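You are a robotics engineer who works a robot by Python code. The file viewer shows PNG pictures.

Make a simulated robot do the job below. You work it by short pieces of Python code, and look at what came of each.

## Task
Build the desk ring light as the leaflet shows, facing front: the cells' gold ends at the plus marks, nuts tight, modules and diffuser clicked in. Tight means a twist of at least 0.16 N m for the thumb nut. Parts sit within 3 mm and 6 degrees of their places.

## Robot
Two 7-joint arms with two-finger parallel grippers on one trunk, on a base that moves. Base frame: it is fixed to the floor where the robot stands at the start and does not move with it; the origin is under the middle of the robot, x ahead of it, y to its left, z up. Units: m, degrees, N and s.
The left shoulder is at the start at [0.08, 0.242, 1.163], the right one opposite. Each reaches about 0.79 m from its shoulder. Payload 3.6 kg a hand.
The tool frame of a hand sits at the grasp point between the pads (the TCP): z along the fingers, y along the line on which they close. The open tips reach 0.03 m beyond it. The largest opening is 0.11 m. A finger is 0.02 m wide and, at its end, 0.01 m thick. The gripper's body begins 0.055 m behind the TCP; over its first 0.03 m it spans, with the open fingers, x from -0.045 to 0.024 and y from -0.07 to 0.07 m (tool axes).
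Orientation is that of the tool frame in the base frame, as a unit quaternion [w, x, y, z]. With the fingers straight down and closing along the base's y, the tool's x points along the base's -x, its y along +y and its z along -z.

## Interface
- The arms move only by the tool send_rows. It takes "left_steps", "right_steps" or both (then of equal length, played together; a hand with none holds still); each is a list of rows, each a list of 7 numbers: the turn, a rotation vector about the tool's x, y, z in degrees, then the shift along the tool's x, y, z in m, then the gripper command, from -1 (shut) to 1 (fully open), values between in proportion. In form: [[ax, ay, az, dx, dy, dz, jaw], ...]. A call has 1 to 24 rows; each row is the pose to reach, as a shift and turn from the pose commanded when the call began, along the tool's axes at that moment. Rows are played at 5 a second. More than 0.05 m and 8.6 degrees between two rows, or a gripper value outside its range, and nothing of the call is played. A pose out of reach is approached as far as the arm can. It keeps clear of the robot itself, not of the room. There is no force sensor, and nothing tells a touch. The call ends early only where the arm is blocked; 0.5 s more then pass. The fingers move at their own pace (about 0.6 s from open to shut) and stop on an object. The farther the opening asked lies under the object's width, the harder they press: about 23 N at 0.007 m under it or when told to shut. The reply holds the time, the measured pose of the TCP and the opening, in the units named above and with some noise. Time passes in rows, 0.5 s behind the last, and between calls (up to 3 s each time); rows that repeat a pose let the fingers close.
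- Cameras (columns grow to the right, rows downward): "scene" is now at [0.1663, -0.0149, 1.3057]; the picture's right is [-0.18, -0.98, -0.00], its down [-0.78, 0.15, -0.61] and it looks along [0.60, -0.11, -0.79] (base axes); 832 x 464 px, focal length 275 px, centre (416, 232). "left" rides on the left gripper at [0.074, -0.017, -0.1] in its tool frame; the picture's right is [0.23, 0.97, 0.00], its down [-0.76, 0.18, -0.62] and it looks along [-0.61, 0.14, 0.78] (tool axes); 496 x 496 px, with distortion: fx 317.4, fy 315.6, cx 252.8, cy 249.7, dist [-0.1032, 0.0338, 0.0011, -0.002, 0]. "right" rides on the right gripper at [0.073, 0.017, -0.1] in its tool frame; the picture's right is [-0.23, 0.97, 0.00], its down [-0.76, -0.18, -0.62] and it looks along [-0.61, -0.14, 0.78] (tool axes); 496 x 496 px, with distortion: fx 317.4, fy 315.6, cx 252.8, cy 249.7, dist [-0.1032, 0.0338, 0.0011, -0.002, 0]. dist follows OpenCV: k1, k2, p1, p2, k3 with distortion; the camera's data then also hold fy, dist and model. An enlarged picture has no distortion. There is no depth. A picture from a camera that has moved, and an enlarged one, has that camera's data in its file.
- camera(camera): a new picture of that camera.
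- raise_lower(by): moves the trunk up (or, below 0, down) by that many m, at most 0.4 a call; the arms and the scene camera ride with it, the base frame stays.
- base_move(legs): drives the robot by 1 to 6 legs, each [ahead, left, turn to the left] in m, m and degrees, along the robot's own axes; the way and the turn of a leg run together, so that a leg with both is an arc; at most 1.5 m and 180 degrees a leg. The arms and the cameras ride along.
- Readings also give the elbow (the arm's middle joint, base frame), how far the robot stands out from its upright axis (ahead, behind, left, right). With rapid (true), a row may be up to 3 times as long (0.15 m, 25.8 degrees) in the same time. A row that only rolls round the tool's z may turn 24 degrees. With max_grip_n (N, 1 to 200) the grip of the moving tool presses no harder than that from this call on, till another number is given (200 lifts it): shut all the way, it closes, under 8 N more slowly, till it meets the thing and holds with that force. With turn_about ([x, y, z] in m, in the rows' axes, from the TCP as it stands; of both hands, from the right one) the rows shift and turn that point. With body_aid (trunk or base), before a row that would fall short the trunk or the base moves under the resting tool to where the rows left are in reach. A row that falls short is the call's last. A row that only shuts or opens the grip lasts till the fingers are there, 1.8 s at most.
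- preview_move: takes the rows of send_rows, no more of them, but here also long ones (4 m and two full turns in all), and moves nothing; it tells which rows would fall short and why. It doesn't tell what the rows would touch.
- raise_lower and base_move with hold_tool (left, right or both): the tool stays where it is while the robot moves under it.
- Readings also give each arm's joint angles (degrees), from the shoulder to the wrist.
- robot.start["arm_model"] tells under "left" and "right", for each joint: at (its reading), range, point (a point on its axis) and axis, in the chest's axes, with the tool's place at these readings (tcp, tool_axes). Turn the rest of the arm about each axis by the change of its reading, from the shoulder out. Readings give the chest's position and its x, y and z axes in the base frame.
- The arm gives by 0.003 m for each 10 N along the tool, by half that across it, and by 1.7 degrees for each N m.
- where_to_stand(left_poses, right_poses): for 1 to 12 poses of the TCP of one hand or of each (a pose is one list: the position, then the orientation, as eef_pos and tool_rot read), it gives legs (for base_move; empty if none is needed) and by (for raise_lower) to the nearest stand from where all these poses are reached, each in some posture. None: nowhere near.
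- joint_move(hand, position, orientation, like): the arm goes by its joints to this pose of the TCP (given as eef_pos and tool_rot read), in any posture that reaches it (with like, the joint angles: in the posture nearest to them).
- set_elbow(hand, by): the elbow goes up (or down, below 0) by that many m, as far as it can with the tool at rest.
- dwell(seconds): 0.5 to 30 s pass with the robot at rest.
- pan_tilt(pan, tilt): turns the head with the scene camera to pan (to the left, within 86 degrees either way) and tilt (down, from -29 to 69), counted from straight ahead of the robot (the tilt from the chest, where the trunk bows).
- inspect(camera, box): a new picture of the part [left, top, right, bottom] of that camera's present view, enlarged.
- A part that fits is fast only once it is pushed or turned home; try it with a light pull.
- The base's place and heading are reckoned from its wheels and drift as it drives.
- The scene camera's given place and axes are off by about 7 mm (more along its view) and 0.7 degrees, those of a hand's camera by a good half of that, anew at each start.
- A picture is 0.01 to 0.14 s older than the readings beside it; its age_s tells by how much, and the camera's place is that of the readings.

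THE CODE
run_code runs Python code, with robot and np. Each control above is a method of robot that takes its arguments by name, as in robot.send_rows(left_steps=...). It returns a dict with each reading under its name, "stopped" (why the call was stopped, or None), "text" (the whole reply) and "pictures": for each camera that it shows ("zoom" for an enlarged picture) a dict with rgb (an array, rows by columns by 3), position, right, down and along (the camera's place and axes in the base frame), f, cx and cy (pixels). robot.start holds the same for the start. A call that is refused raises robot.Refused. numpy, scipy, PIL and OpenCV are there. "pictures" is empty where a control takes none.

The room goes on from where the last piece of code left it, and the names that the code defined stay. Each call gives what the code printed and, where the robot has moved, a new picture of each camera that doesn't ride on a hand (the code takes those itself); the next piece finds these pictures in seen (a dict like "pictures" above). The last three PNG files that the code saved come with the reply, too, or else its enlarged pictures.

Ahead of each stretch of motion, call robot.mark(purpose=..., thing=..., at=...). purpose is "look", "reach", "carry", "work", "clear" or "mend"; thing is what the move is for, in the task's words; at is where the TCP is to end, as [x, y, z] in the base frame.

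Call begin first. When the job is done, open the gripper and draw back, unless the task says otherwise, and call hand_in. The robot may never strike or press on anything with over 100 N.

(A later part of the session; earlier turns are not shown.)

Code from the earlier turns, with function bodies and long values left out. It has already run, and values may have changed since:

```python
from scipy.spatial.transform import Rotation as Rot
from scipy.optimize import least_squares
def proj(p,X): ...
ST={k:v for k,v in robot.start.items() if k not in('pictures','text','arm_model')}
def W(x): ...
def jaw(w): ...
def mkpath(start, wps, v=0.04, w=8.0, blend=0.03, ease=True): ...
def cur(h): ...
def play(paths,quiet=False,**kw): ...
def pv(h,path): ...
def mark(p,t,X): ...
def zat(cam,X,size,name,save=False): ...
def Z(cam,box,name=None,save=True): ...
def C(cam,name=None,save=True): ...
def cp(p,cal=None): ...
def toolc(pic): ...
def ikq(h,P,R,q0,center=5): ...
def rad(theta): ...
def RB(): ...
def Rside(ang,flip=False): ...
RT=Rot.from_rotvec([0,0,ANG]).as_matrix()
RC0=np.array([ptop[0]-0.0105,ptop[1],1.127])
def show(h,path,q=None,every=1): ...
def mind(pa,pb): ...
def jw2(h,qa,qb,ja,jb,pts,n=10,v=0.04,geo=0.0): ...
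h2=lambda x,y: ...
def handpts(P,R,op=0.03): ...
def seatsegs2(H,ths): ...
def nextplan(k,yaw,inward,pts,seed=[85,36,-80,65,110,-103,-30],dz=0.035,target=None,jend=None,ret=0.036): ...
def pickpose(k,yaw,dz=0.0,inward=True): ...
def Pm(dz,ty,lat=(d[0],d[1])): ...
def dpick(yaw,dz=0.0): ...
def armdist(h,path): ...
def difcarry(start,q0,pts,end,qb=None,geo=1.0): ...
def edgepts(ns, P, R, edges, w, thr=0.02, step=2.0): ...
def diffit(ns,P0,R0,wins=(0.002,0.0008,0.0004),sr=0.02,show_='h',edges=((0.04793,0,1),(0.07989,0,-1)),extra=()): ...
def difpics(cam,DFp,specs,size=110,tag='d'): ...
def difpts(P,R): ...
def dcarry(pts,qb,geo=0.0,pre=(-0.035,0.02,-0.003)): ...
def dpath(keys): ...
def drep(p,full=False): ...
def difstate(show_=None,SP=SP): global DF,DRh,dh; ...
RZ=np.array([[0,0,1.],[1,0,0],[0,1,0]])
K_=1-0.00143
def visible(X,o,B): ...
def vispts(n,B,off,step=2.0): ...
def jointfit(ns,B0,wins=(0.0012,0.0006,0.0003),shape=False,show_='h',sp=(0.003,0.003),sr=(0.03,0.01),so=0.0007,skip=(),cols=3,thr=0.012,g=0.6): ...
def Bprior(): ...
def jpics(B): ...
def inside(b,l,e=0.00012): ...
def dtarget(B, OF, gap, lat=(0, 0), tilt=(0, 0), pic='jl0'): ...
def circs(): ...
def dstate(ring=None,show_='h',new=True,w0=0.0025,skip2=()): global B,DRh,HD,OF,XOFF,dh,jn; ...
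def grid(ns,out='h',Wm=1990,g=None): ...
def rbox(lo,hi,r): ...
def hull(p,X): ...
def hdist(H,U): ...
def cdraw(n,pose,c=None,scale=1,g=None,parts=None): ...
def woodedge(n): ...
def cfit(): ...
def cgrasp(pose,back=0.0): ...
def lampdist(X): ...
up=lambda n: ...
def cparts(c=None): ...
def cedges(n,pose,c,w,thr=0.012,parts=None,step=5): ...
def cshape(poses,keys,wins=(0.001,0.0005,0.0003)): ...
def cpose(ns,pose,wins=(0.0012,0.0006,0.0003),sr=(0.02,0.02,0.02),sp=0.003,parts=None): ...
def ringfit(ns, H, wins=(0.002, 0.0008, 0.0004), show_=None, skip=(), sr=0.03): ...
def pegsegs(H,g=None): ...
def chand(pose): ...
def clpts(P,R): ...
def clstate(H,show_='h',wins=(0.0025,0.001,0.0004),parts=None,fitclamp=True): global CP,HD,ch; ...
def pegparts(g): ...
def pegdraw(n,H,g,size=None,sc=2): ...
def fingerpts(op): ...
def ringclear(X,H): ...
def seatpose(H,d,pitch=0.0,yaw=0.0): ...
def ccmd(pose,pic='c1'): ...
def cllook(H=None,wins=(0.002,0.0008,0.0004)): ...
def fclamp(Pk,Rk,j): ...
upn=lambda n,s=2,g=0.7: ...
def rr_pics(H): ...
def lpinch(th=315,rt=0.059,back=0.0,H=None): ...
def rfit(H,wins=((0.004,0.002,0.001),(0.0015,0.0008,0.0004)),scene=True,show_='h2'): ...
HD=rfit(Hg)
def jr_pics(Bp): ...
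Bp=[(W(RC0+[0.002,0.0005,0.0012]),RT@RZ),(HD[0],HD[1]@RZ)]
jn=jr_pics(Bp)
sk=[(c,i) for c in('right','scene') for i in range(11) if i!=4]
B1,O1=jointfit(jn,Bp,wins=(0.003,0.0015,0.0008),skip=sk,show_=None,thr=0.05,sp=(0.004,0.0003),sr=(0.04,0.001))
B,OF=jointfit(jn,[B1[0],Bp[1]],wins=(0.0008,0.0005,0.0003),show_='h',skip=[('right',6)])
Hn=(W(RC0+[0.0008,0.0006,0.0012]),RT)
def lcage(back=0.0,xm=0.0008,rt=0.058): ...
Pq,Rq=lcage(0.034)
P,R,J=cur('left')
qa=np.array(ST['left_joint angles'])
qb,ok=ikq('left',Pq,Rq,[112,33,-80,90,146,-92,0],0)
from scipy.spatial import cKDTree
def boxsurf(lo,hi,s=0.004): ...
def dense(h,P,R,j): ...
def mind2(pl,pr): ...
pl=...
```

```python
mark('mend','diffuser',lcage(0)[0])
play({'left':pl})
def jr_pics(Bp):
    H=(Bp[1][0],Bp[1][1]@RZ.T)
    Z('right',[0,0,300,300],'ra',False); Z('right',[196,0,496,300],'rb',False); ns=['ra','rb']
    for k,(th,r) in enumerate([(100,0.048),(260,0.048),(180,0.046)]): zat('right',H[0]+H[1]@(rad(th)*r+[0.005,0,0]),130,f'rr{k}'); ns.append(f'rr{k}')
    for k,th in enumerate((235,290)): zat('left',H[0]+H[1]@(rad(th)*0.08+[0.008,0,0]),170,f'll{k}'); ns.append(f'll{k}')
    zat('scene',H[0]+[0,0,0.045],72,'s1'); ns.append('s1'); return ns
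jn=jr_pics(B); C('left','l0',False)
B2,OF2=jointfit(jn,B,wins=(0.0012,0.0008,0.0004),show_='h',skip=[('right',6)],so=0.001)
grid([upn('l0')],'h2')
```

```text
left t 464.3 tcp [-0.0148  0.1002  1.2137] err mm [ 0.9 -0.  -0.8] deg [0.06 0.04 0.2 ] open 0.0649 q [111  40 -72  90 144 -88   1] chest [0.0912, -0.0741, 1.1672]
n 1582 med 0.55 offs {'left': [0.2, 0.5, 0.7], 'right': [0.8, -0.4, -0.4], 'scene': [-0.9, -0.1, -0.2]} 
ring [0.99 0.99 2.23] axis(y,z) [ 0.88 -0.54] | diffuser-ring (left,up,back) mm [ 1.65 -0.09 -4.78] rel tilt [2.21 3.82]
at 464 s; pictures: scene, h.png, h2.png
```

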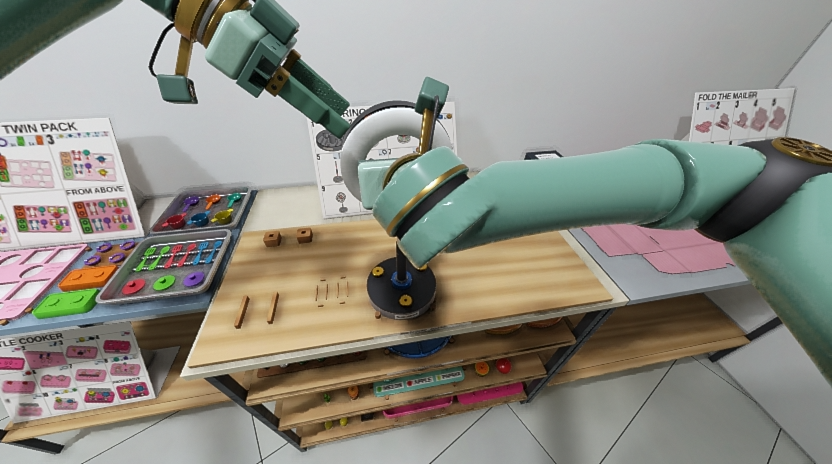

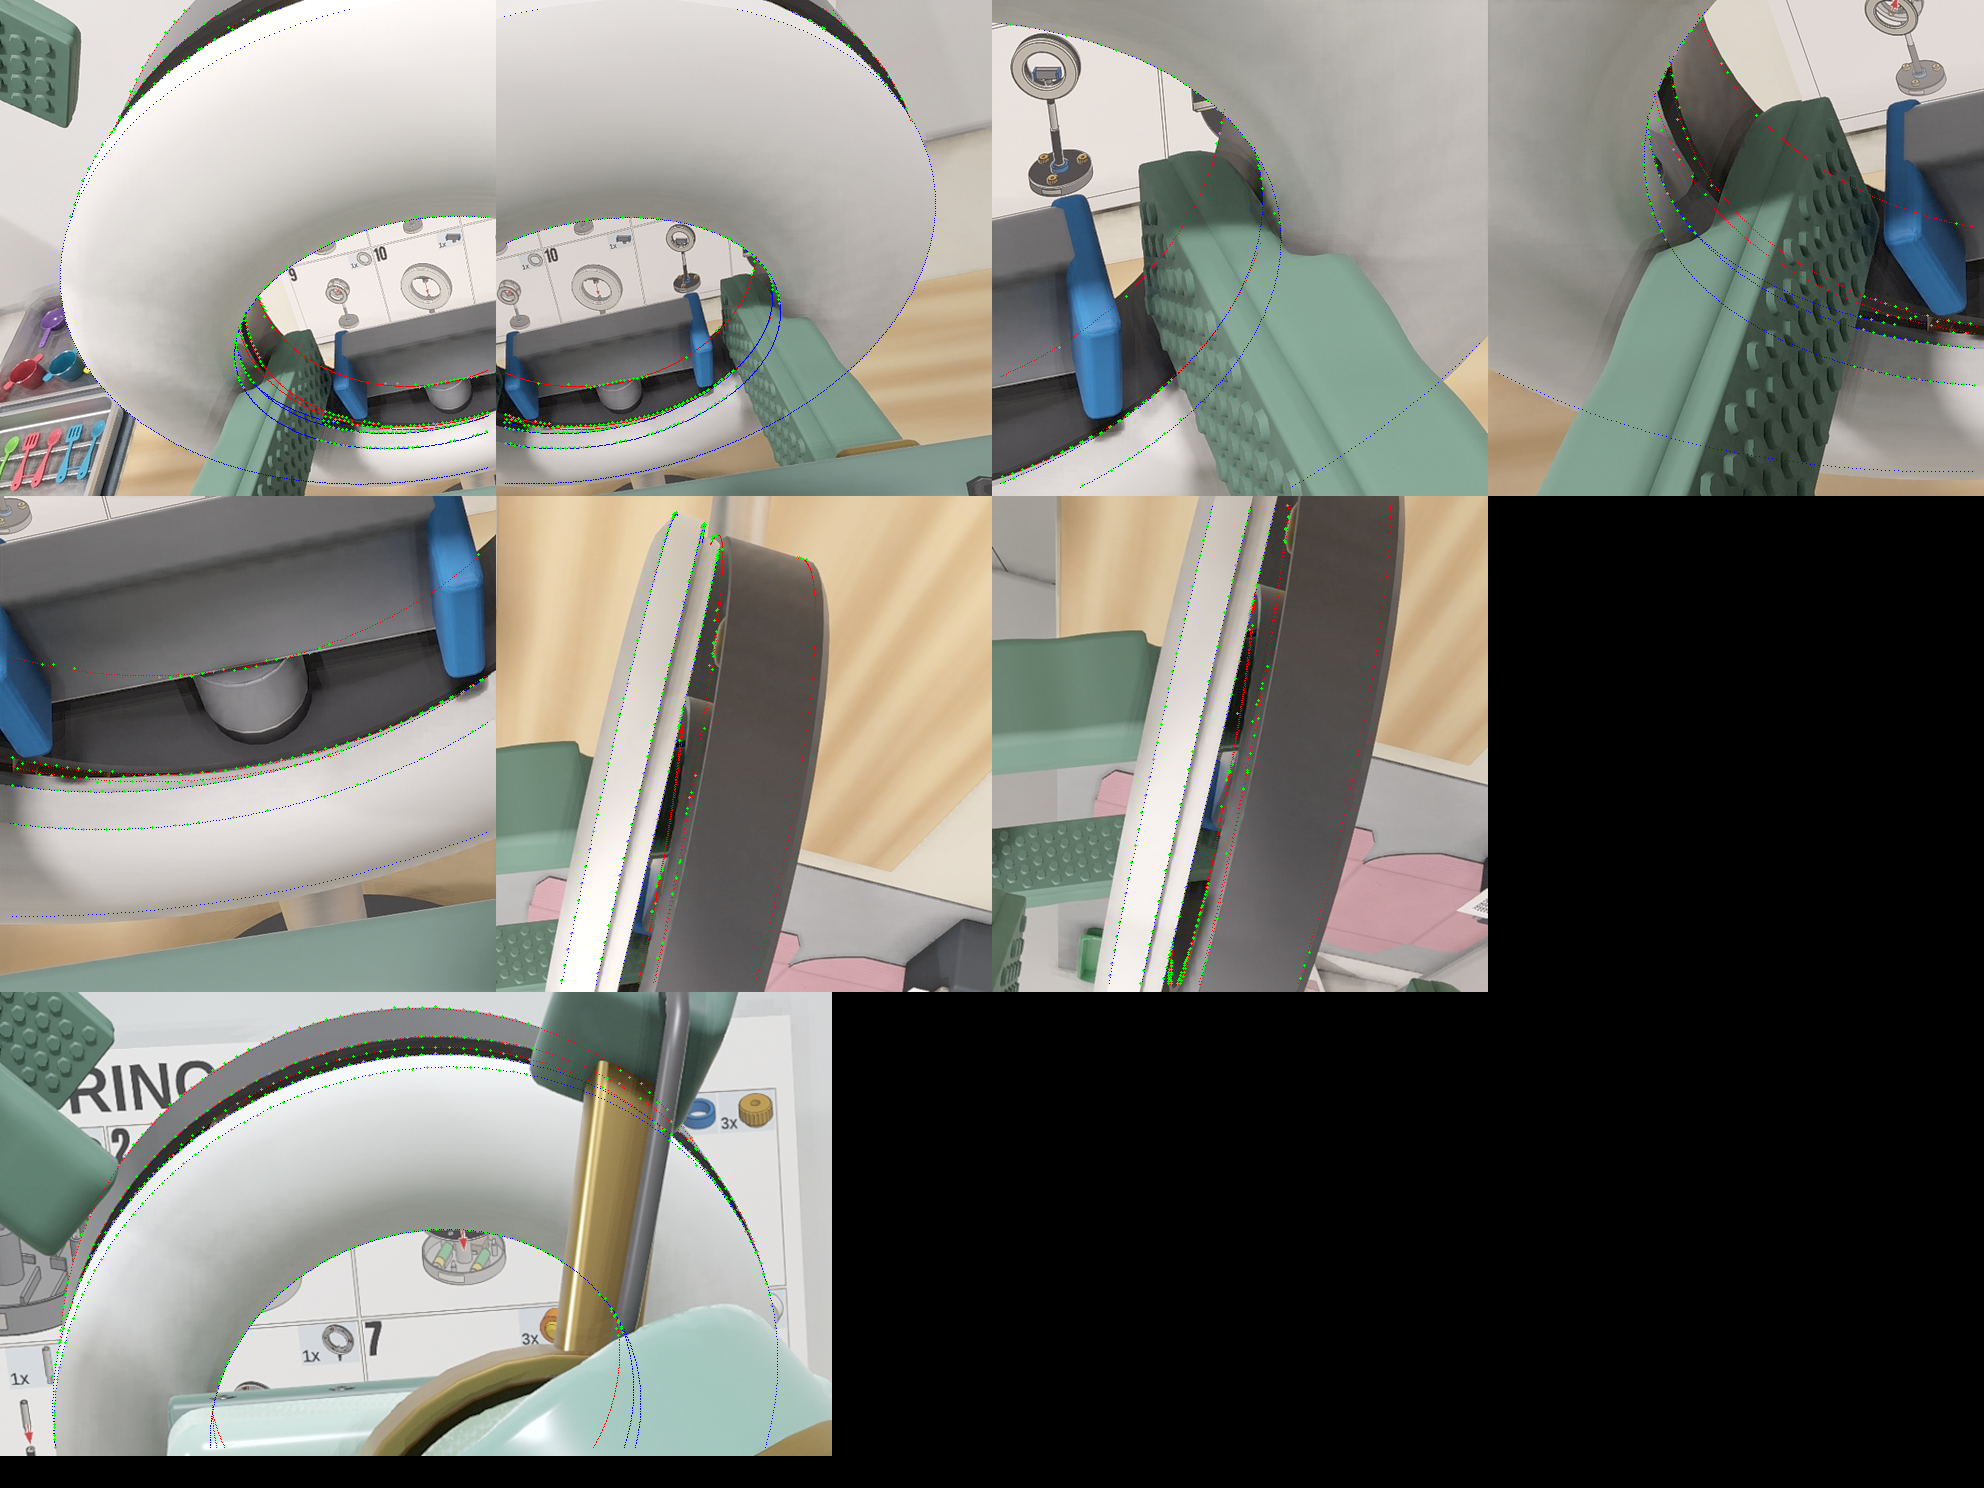

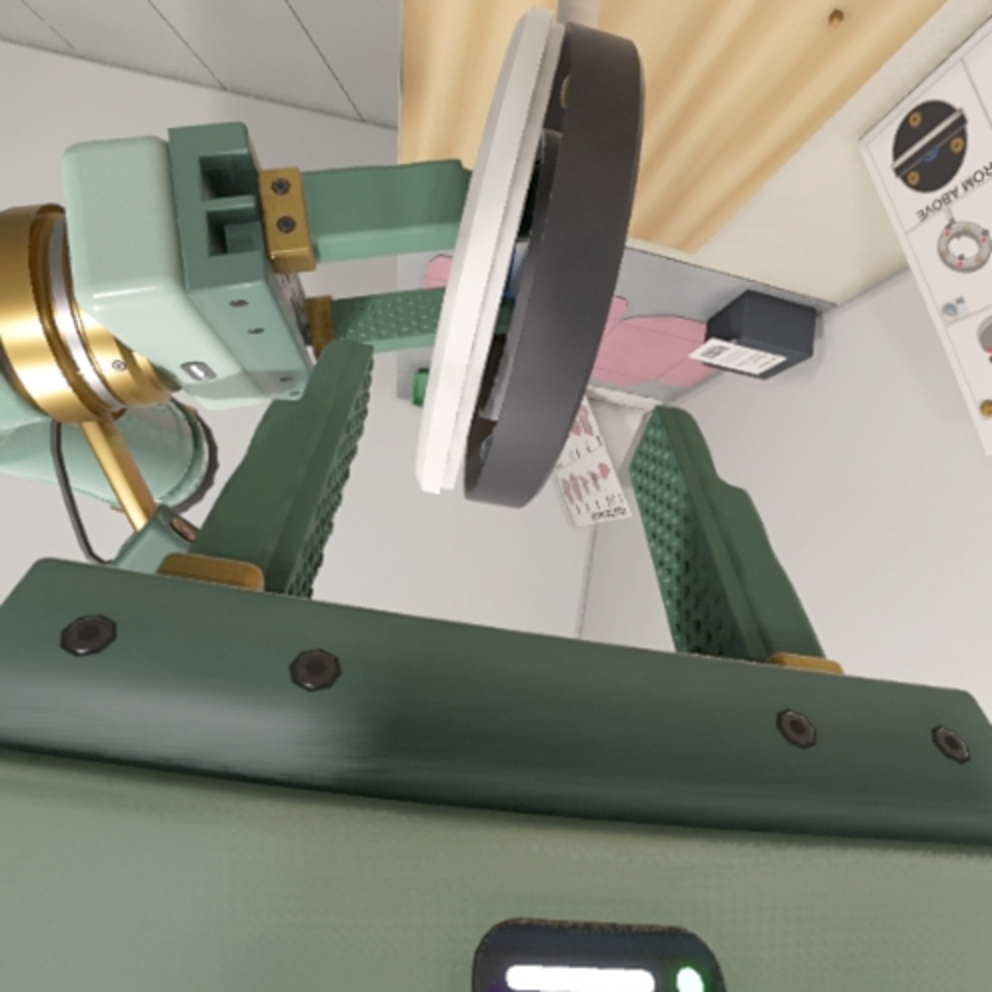

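```python
Z('left',[240,0,330,90],'e0',False); Z('left',[195,170,285,260],'e1',False)
grid([upn('e0'),upn('e1')],'h'); grid([upn('rr4' if 'rr4' in jn else 'rr2',2,0.55),upn('rr1',2,0.55)],'h2')
```

```text
at 464 s; pictures: h.png, h2.png
```

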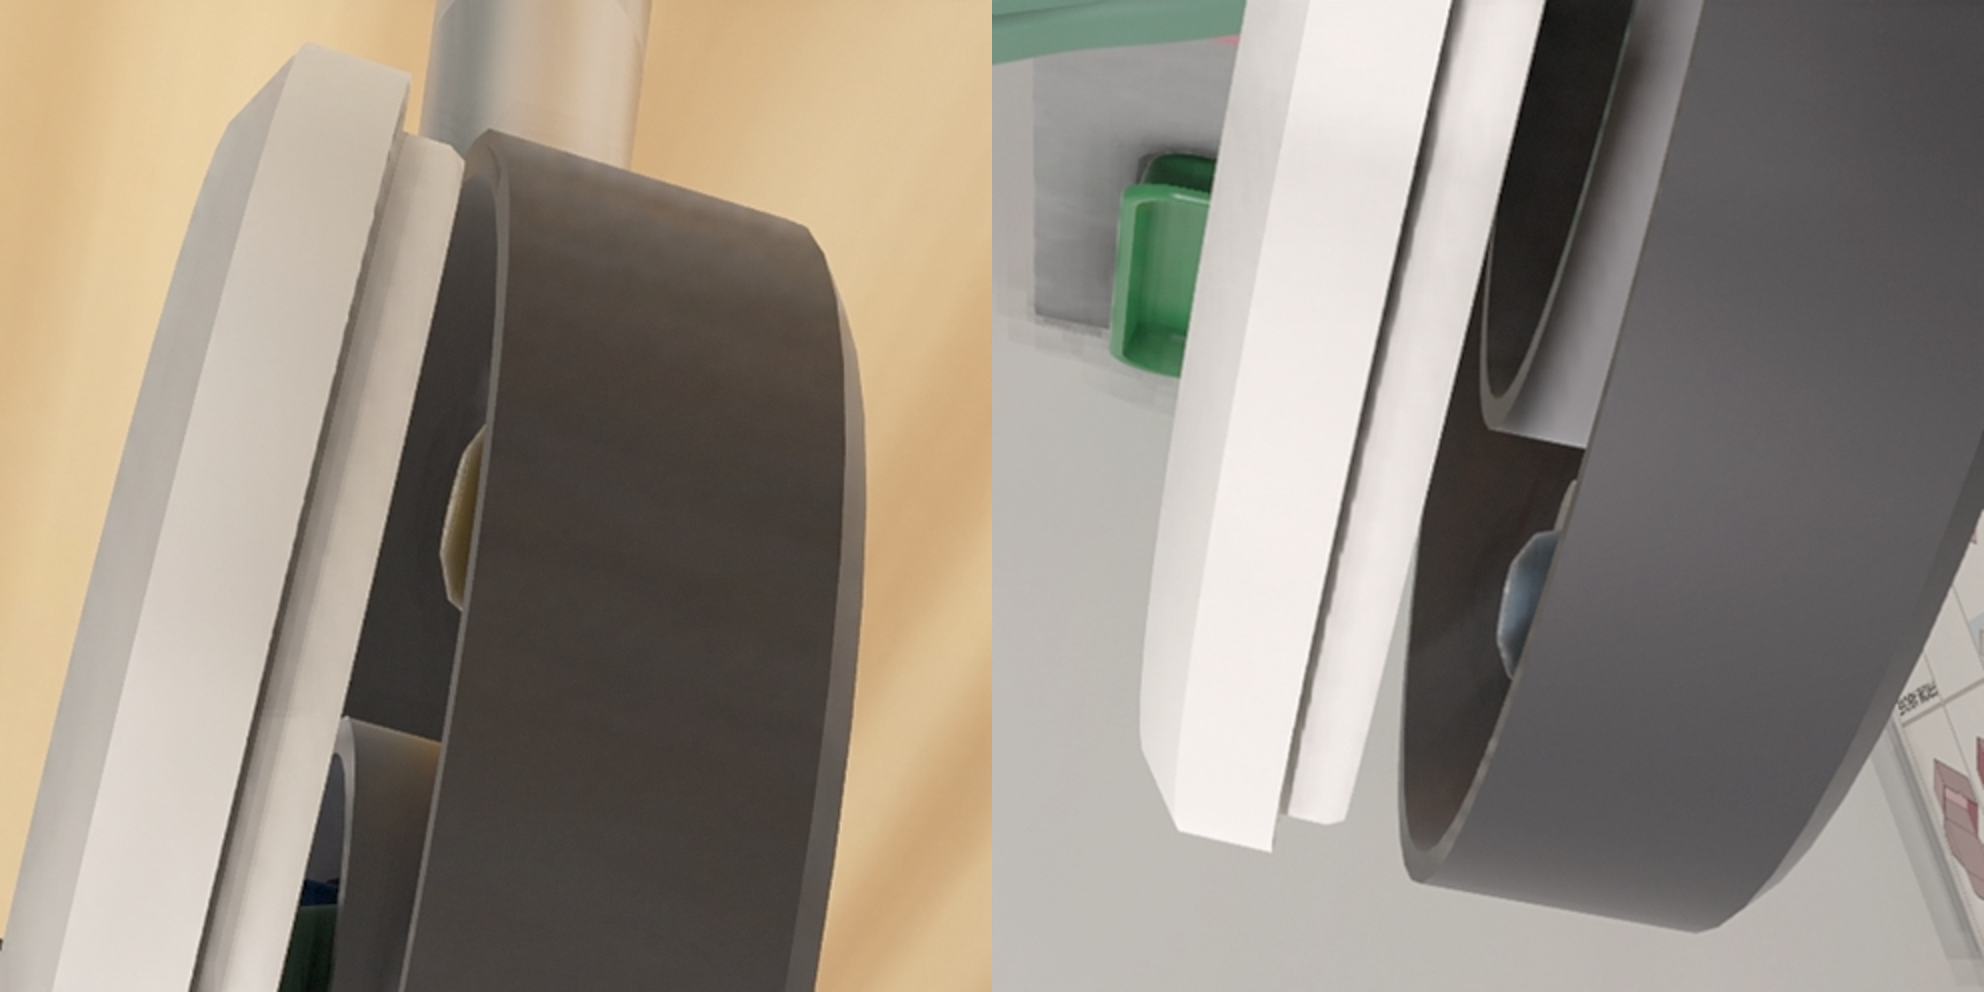

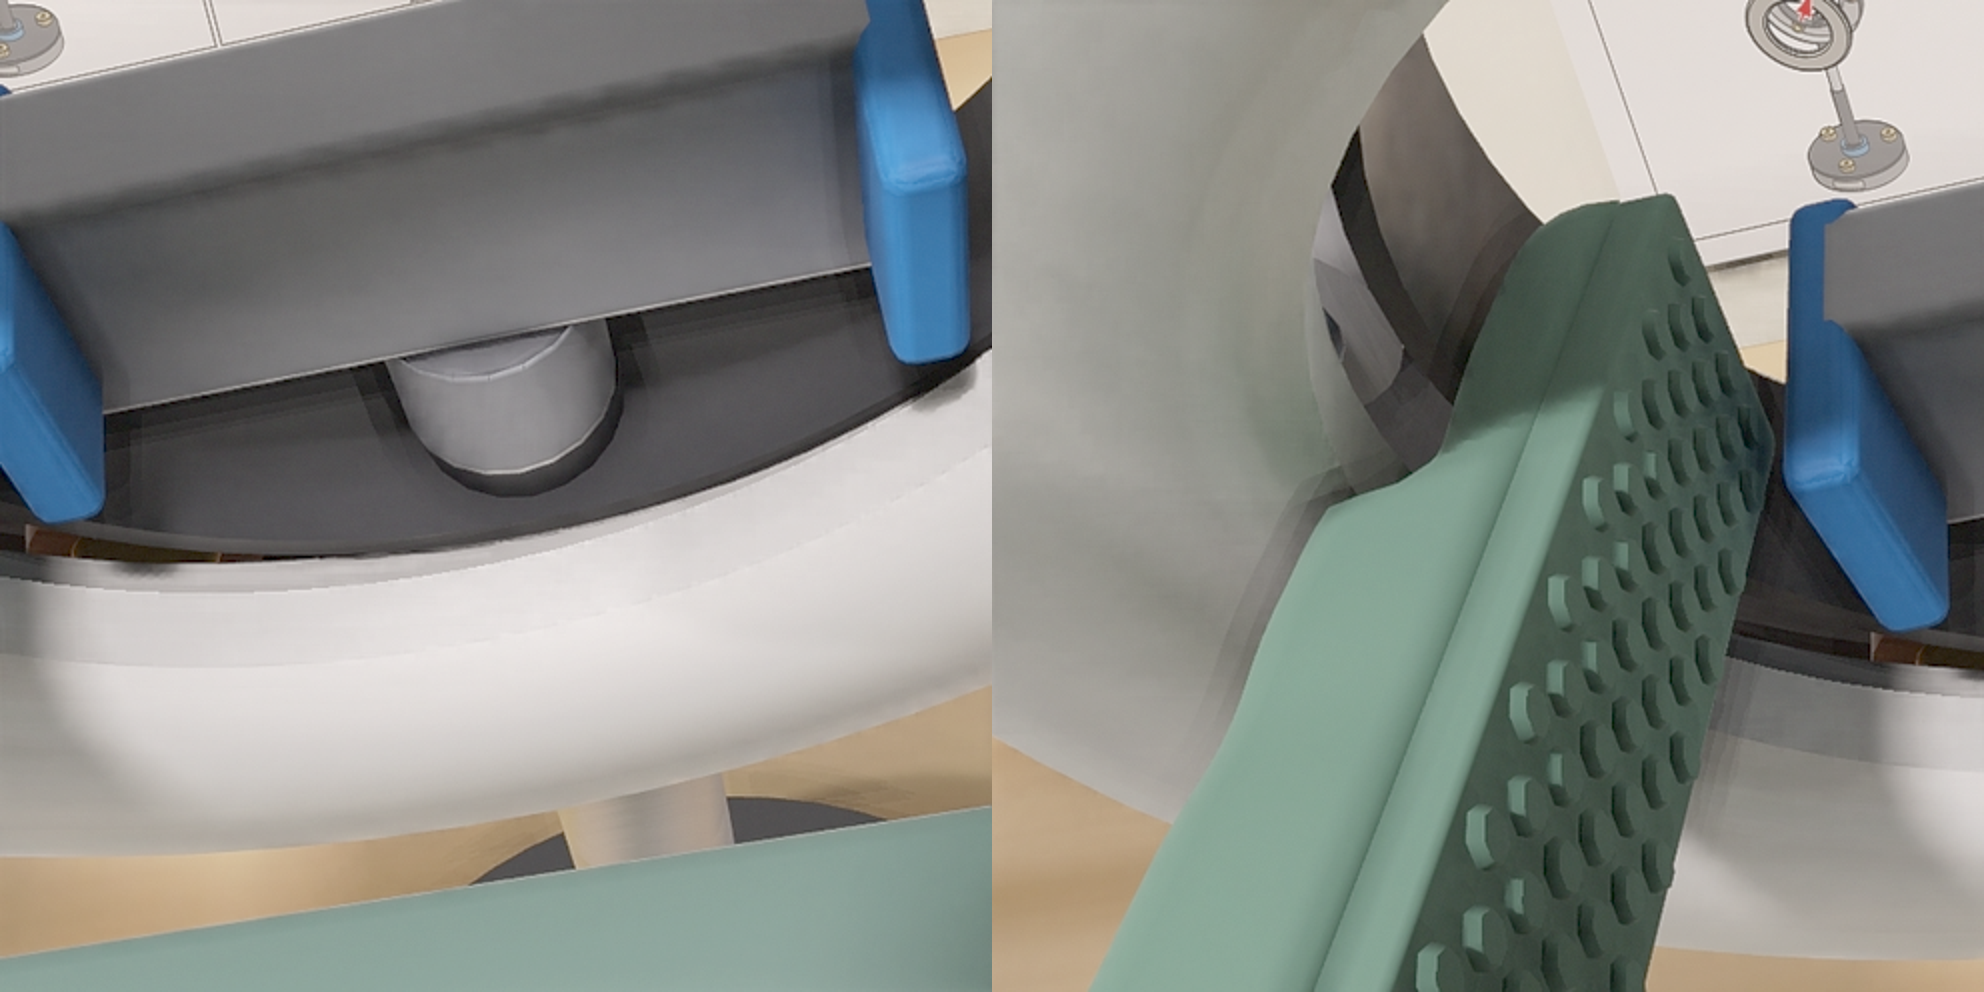

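```python
def circfit(obs,Bb,off=np.zeros(3),sp=0.002,sr=0.03):
    a=np.linspace(0,2*np.pi,1441); E=np.c_[np.cos(a),np.sin(a),0*a]
    un=lambda x:(Bb[0]+x[:3],Bb[1]@Rot.from_rotvec([x[3],x[4],0]).as_matrix())
    def res(x):
        P,R=un(x); r=[]
        for n,(rr,z),uv in obs:
            U=proj(cp(n),P+off+(E*rr*K_+[0,0,z])@R.T); A=U[:-1]; D=U[1:]-A; t=np.clip(((uv-A)*D).sum(1)/(D*D).sum(1),0,1); V=uv-(A+D*t[:,None]); i=np.linalg.norm(V,axis=1).argmin(); r.append(np.linalg.norm(V[i])*np.sign(np.cross(D[i],V[i])))
        return np.r_[r,x[:3]/sp,x[3:]/sr]
    s=least_squares(res,np.zeros(5),x_scale=0.001); print(s.fun[:-5].round(1)); return un(s.x)
ob=[('e0',(0.08,0),h2(*u)) for u in((490,130),(508,220),(497,400),(470,620),(425,880))]+[('e0',(0.08,0.0179),h2(*u)) for u in((806,227),(843,350),(838,600),(800,900))]+[('e0',(0.05,0),h2(*u)) for u in((345,717),(354,780))]
ob+=[('e1',(0.08,0),h2(*u)) for u in((428,882),(518,690),(628,330),(711,0),(408,790),(418,600))]+[('e1',(0.08,0.0179),h2(*u)) for u in((708,932),(818,800))]+[('e1',(0.05,0),h2(498,428))]
ob=[(n,c_,np.array(u)) for n,c_,u in ob]
Br=circfit(ob,(B2[0][0]+RT@[0.0015,0,-0.001],B2[0][1]),OF2['left'],sp=0.0005)
XOFF=dict(OF2)
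B,OF=jointfit(jn+['e0','e1'],[Br,B2[1]],wins=(0.0007,0.0005,0.0003),show_='h',skip=[('right',6)],so=0.001)
def gaps(B): return {th:round(float(-((B[1][0]+B[1][1]@(RZ.T@rad(th))*0.077-B[0][0])@B[0][1][:,2])*1000),1) for th in range(0,360,45)}
print(gaps(B))
```

```text
[-0.   1.8  0.1 -1.5 -0.9  0.5  0.2 -0.8 -1.2 -0.4  1.2 -0.4  0.7 -0.1
  0.7  1.9  0.  -0.4  2.   0.2]
n 2244 med 0.45 offs {'left': [0.1, 0.7, 0.7], 'right': [0.7, -0.5, -0.4], 'scene': [-0.8, -0.2, -0.2]} 
ring [1.86 0.05 0.99] axis(y,z) [0.35 0.16] | diffuser-ring (left,up,back) mm [ 2.62  1.23 -5.61] rel tilt [2.69 3.14]
{0: 9.8, 45: 6.0, 90: 2.0, 135: 0.1, 180: 1.4, 225: 5.2, 270: 9.2, 315: 11.1}
at 464 s; pictures: h.png
```

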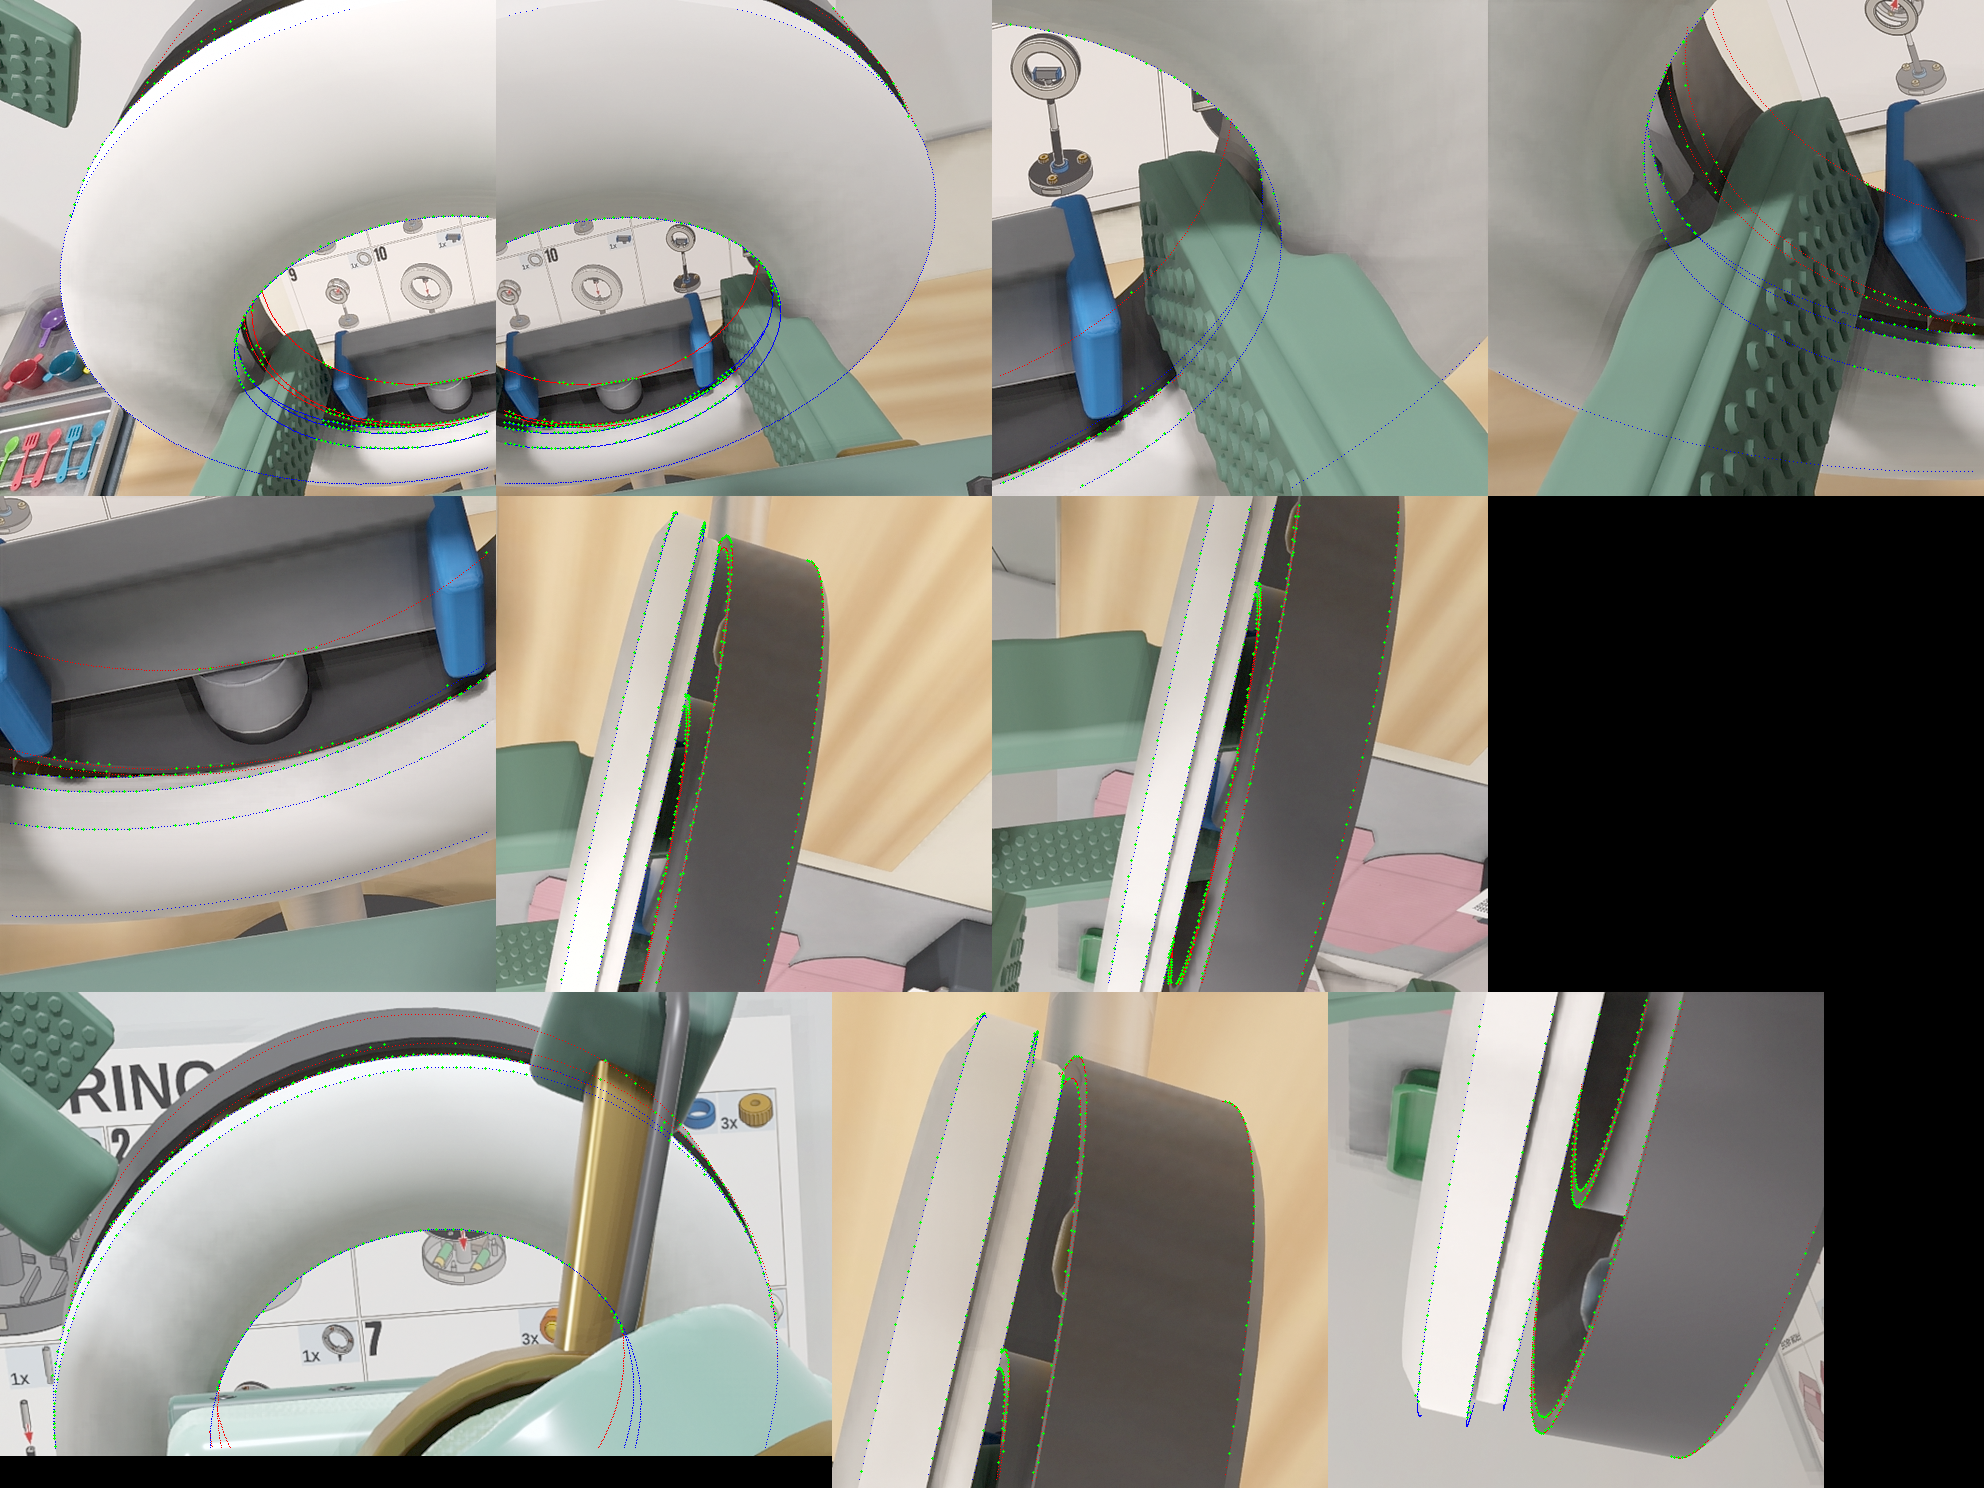

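```python
dl=RT@[0,0.0009,0.0008]; XOFF={'left':OF['left']-dl,'right':OF['right'],'scene':OF['scene']}
Bi=[(B[0][0]+dl,B[0][1]),B[1]]
B,OF=jointfit(jn+['e0','e1'],Bi,wins=(0.0008,0.0008,0.0005,0.0003),show_='h',skip=[('right',6)],so=0.002); print(gaps(B))
for h,n in(('left','e0'),('right','ra')):
    Pt,Rt=toolc(n); print(h,'TCP in ring',((Pt-OF[h]-B[0][0])@(B[0][1]@RZ.T)*1000).round(1),'in diffuser',((Pt-OF[h]-B[1][0])@(B[1][1]@RZ.T)*1000).round(1))
Pt,Rt=toolc('e0')
for b,r,z in((0,0.064,0.0205),(1,0.064,-0.009)): print(((B[b][0]+OF['left']+B[b][1]@RZ.T@(rad(315)*r+[z,0,0])-Pt)@Rt*1000).round(1))
```

```text
n 2474 med 0.47 offs {'left': [0.1, -0.0, -0.1], 'right': [0.7, -0.2, -0.1], 'scene': [-0.9, 0.0, 0.1]} 
ring [1.84 0.81 1.87] axis(y,z) [0.41 0.2 ] | diffuser-ring (left,up,back) mm [ 1.61  0.01 -5.6 ] rel tilt [2.6 3.1]
{0: 9.8, 45: 6.1, 90: 2.1, 135: 0.2, 180: 1.4, 225: 5.1, 270: 9.1, 315: 11.0}
left TCP in ring [ 0.6 86.8 86. ] in diffuser [14.7 84.7 85.4]
right TCP in ring [-20.3  -0.6   1.1] in diffuser [-14.7  -1.5   1.9]
[-0.7 20.3 58. ]
[  0.5 -19.2  58. ]
at 464 s; pictures: h.png
```

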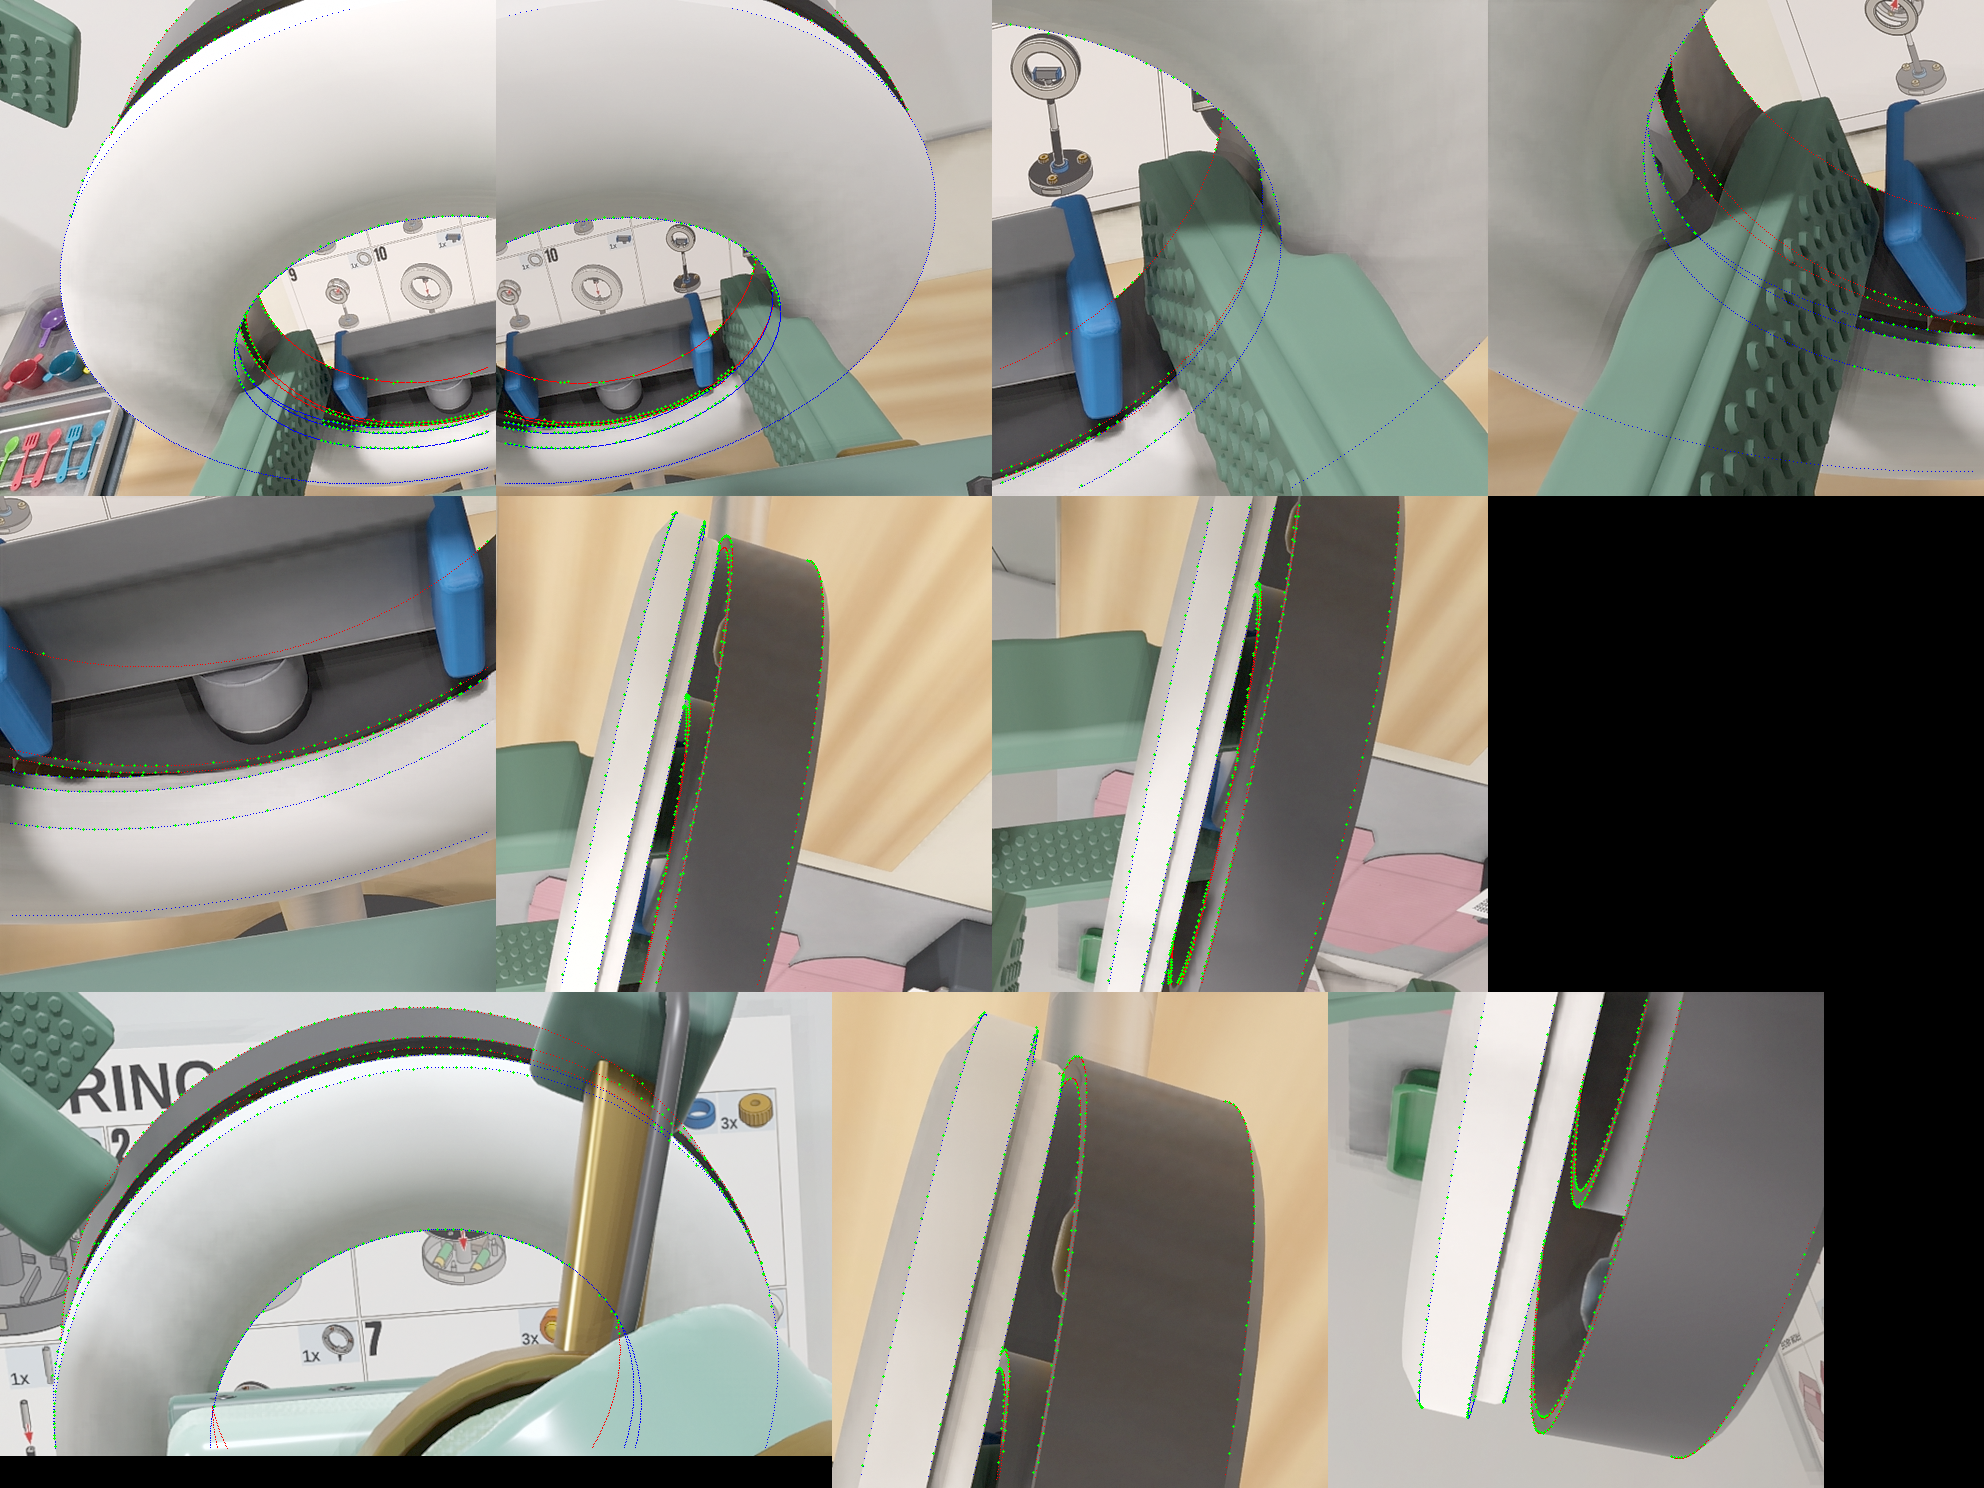

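```python
P,R,J=cur('left'); Pc=P+R@[0,0.0005,0.034]
pl=mkpath(cur('left'),[(P+R@[0,0.0005,0.012],R,jaw(0.056),0.007),(Pc,R,jaw(0.056),0.006)],blend=0.002)
pl=[(a,b,jaw(0.056)) for a,b,_ in pl]+[(Pc,R,jaw(0.056)),(Pc,R,jaw(0.0435))]
print(pv('left',pl),mind2(pl,[cur('right')]))
mark('mend','diffuser',Pc)
play({'left':pl})
Pr,Rr,Jr=cur('right'); play({'right':[(Pr,Rr,jaw(0.0648))]})
def jstate(Bp=None,wins=(0.0012,0.0008,0.0005,0.0003),show_='h'):
    global B,OF,jn,XOFF
    Bp=Bp or B; jn=jr_pics(Bp); XOFF={}
    B,OF=jointfit(jn,Bp,wins=wins,show_=show_,skip=[('right',6)],so=0.0015,sr=(0.03,0.03)); print(gaps(B))
    for h,n in(('left','ll0'),('right','ra')):
        Pt,Rt=toolc(n); print(h,'TCP in ring',((Pt-OF[h]-B[0][0])@(B[0][1]@RZ.T)*1000).round(1),'in diffuser',((Pt-OF[h]-B[1][0])@(B[1][1]@RZ.T)*1000).round(1))
Bold=B; jstate(); C('left','l0',False); C('right','r0',False); grid([upn('l0'),upn('r0')],'h2')
```

```text
every row is in reach [26, 24, 23, 22, 19, 16, 14, 14, 16]
left t 466.4 tcp [-0.0168  0.0772  1.1906] err mm [-1.6  1.   0.2] deg [0.15 0.16 0.24] open 0.0436 q [108  38 -73  92 140 -84   1] chest [0.091, -0.0742, 1.1672]
right t 467.0 tcp [-0.0355  0.013   1.1307] err mm [-1.8  0.9  2.3] deg [-0.13  0.07 -0.07] open 0.0623 q [ 104   18  -88  120   62 -113  -53] chest [0.0911, -0.0742, 1.1672]
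n 864 med 1.04 offs {'left': [-0.7, 0.0, -0.1], 'right': [-1.3, 0.6, 0.6], 'scene': [2.4, -0.6, -0.6]} 
ring [2.85 1.27 1.69] axis(y,z) [-0.31  0.41] | diffuser-ring (left,up,back) mm [ 0.46  0.07 -6.5 ] rel tilt [3.15 3.57]
{0: 11.3, 45: 6.9, 90: 2.3, 135: 0.1, 180: 1.7, 225: 6.1, 270: 10.7, 315: 12.9}
left TCP in ring [ 0.2 62.4 61.6] in diffuser [13.9 61.4 60.8]
right TCP in ring [-19.5  -2.1   1. ] in diffuser [-13.   -1.8   1.7]
at 467 s; pictures: scene, h.png, h2.png
```

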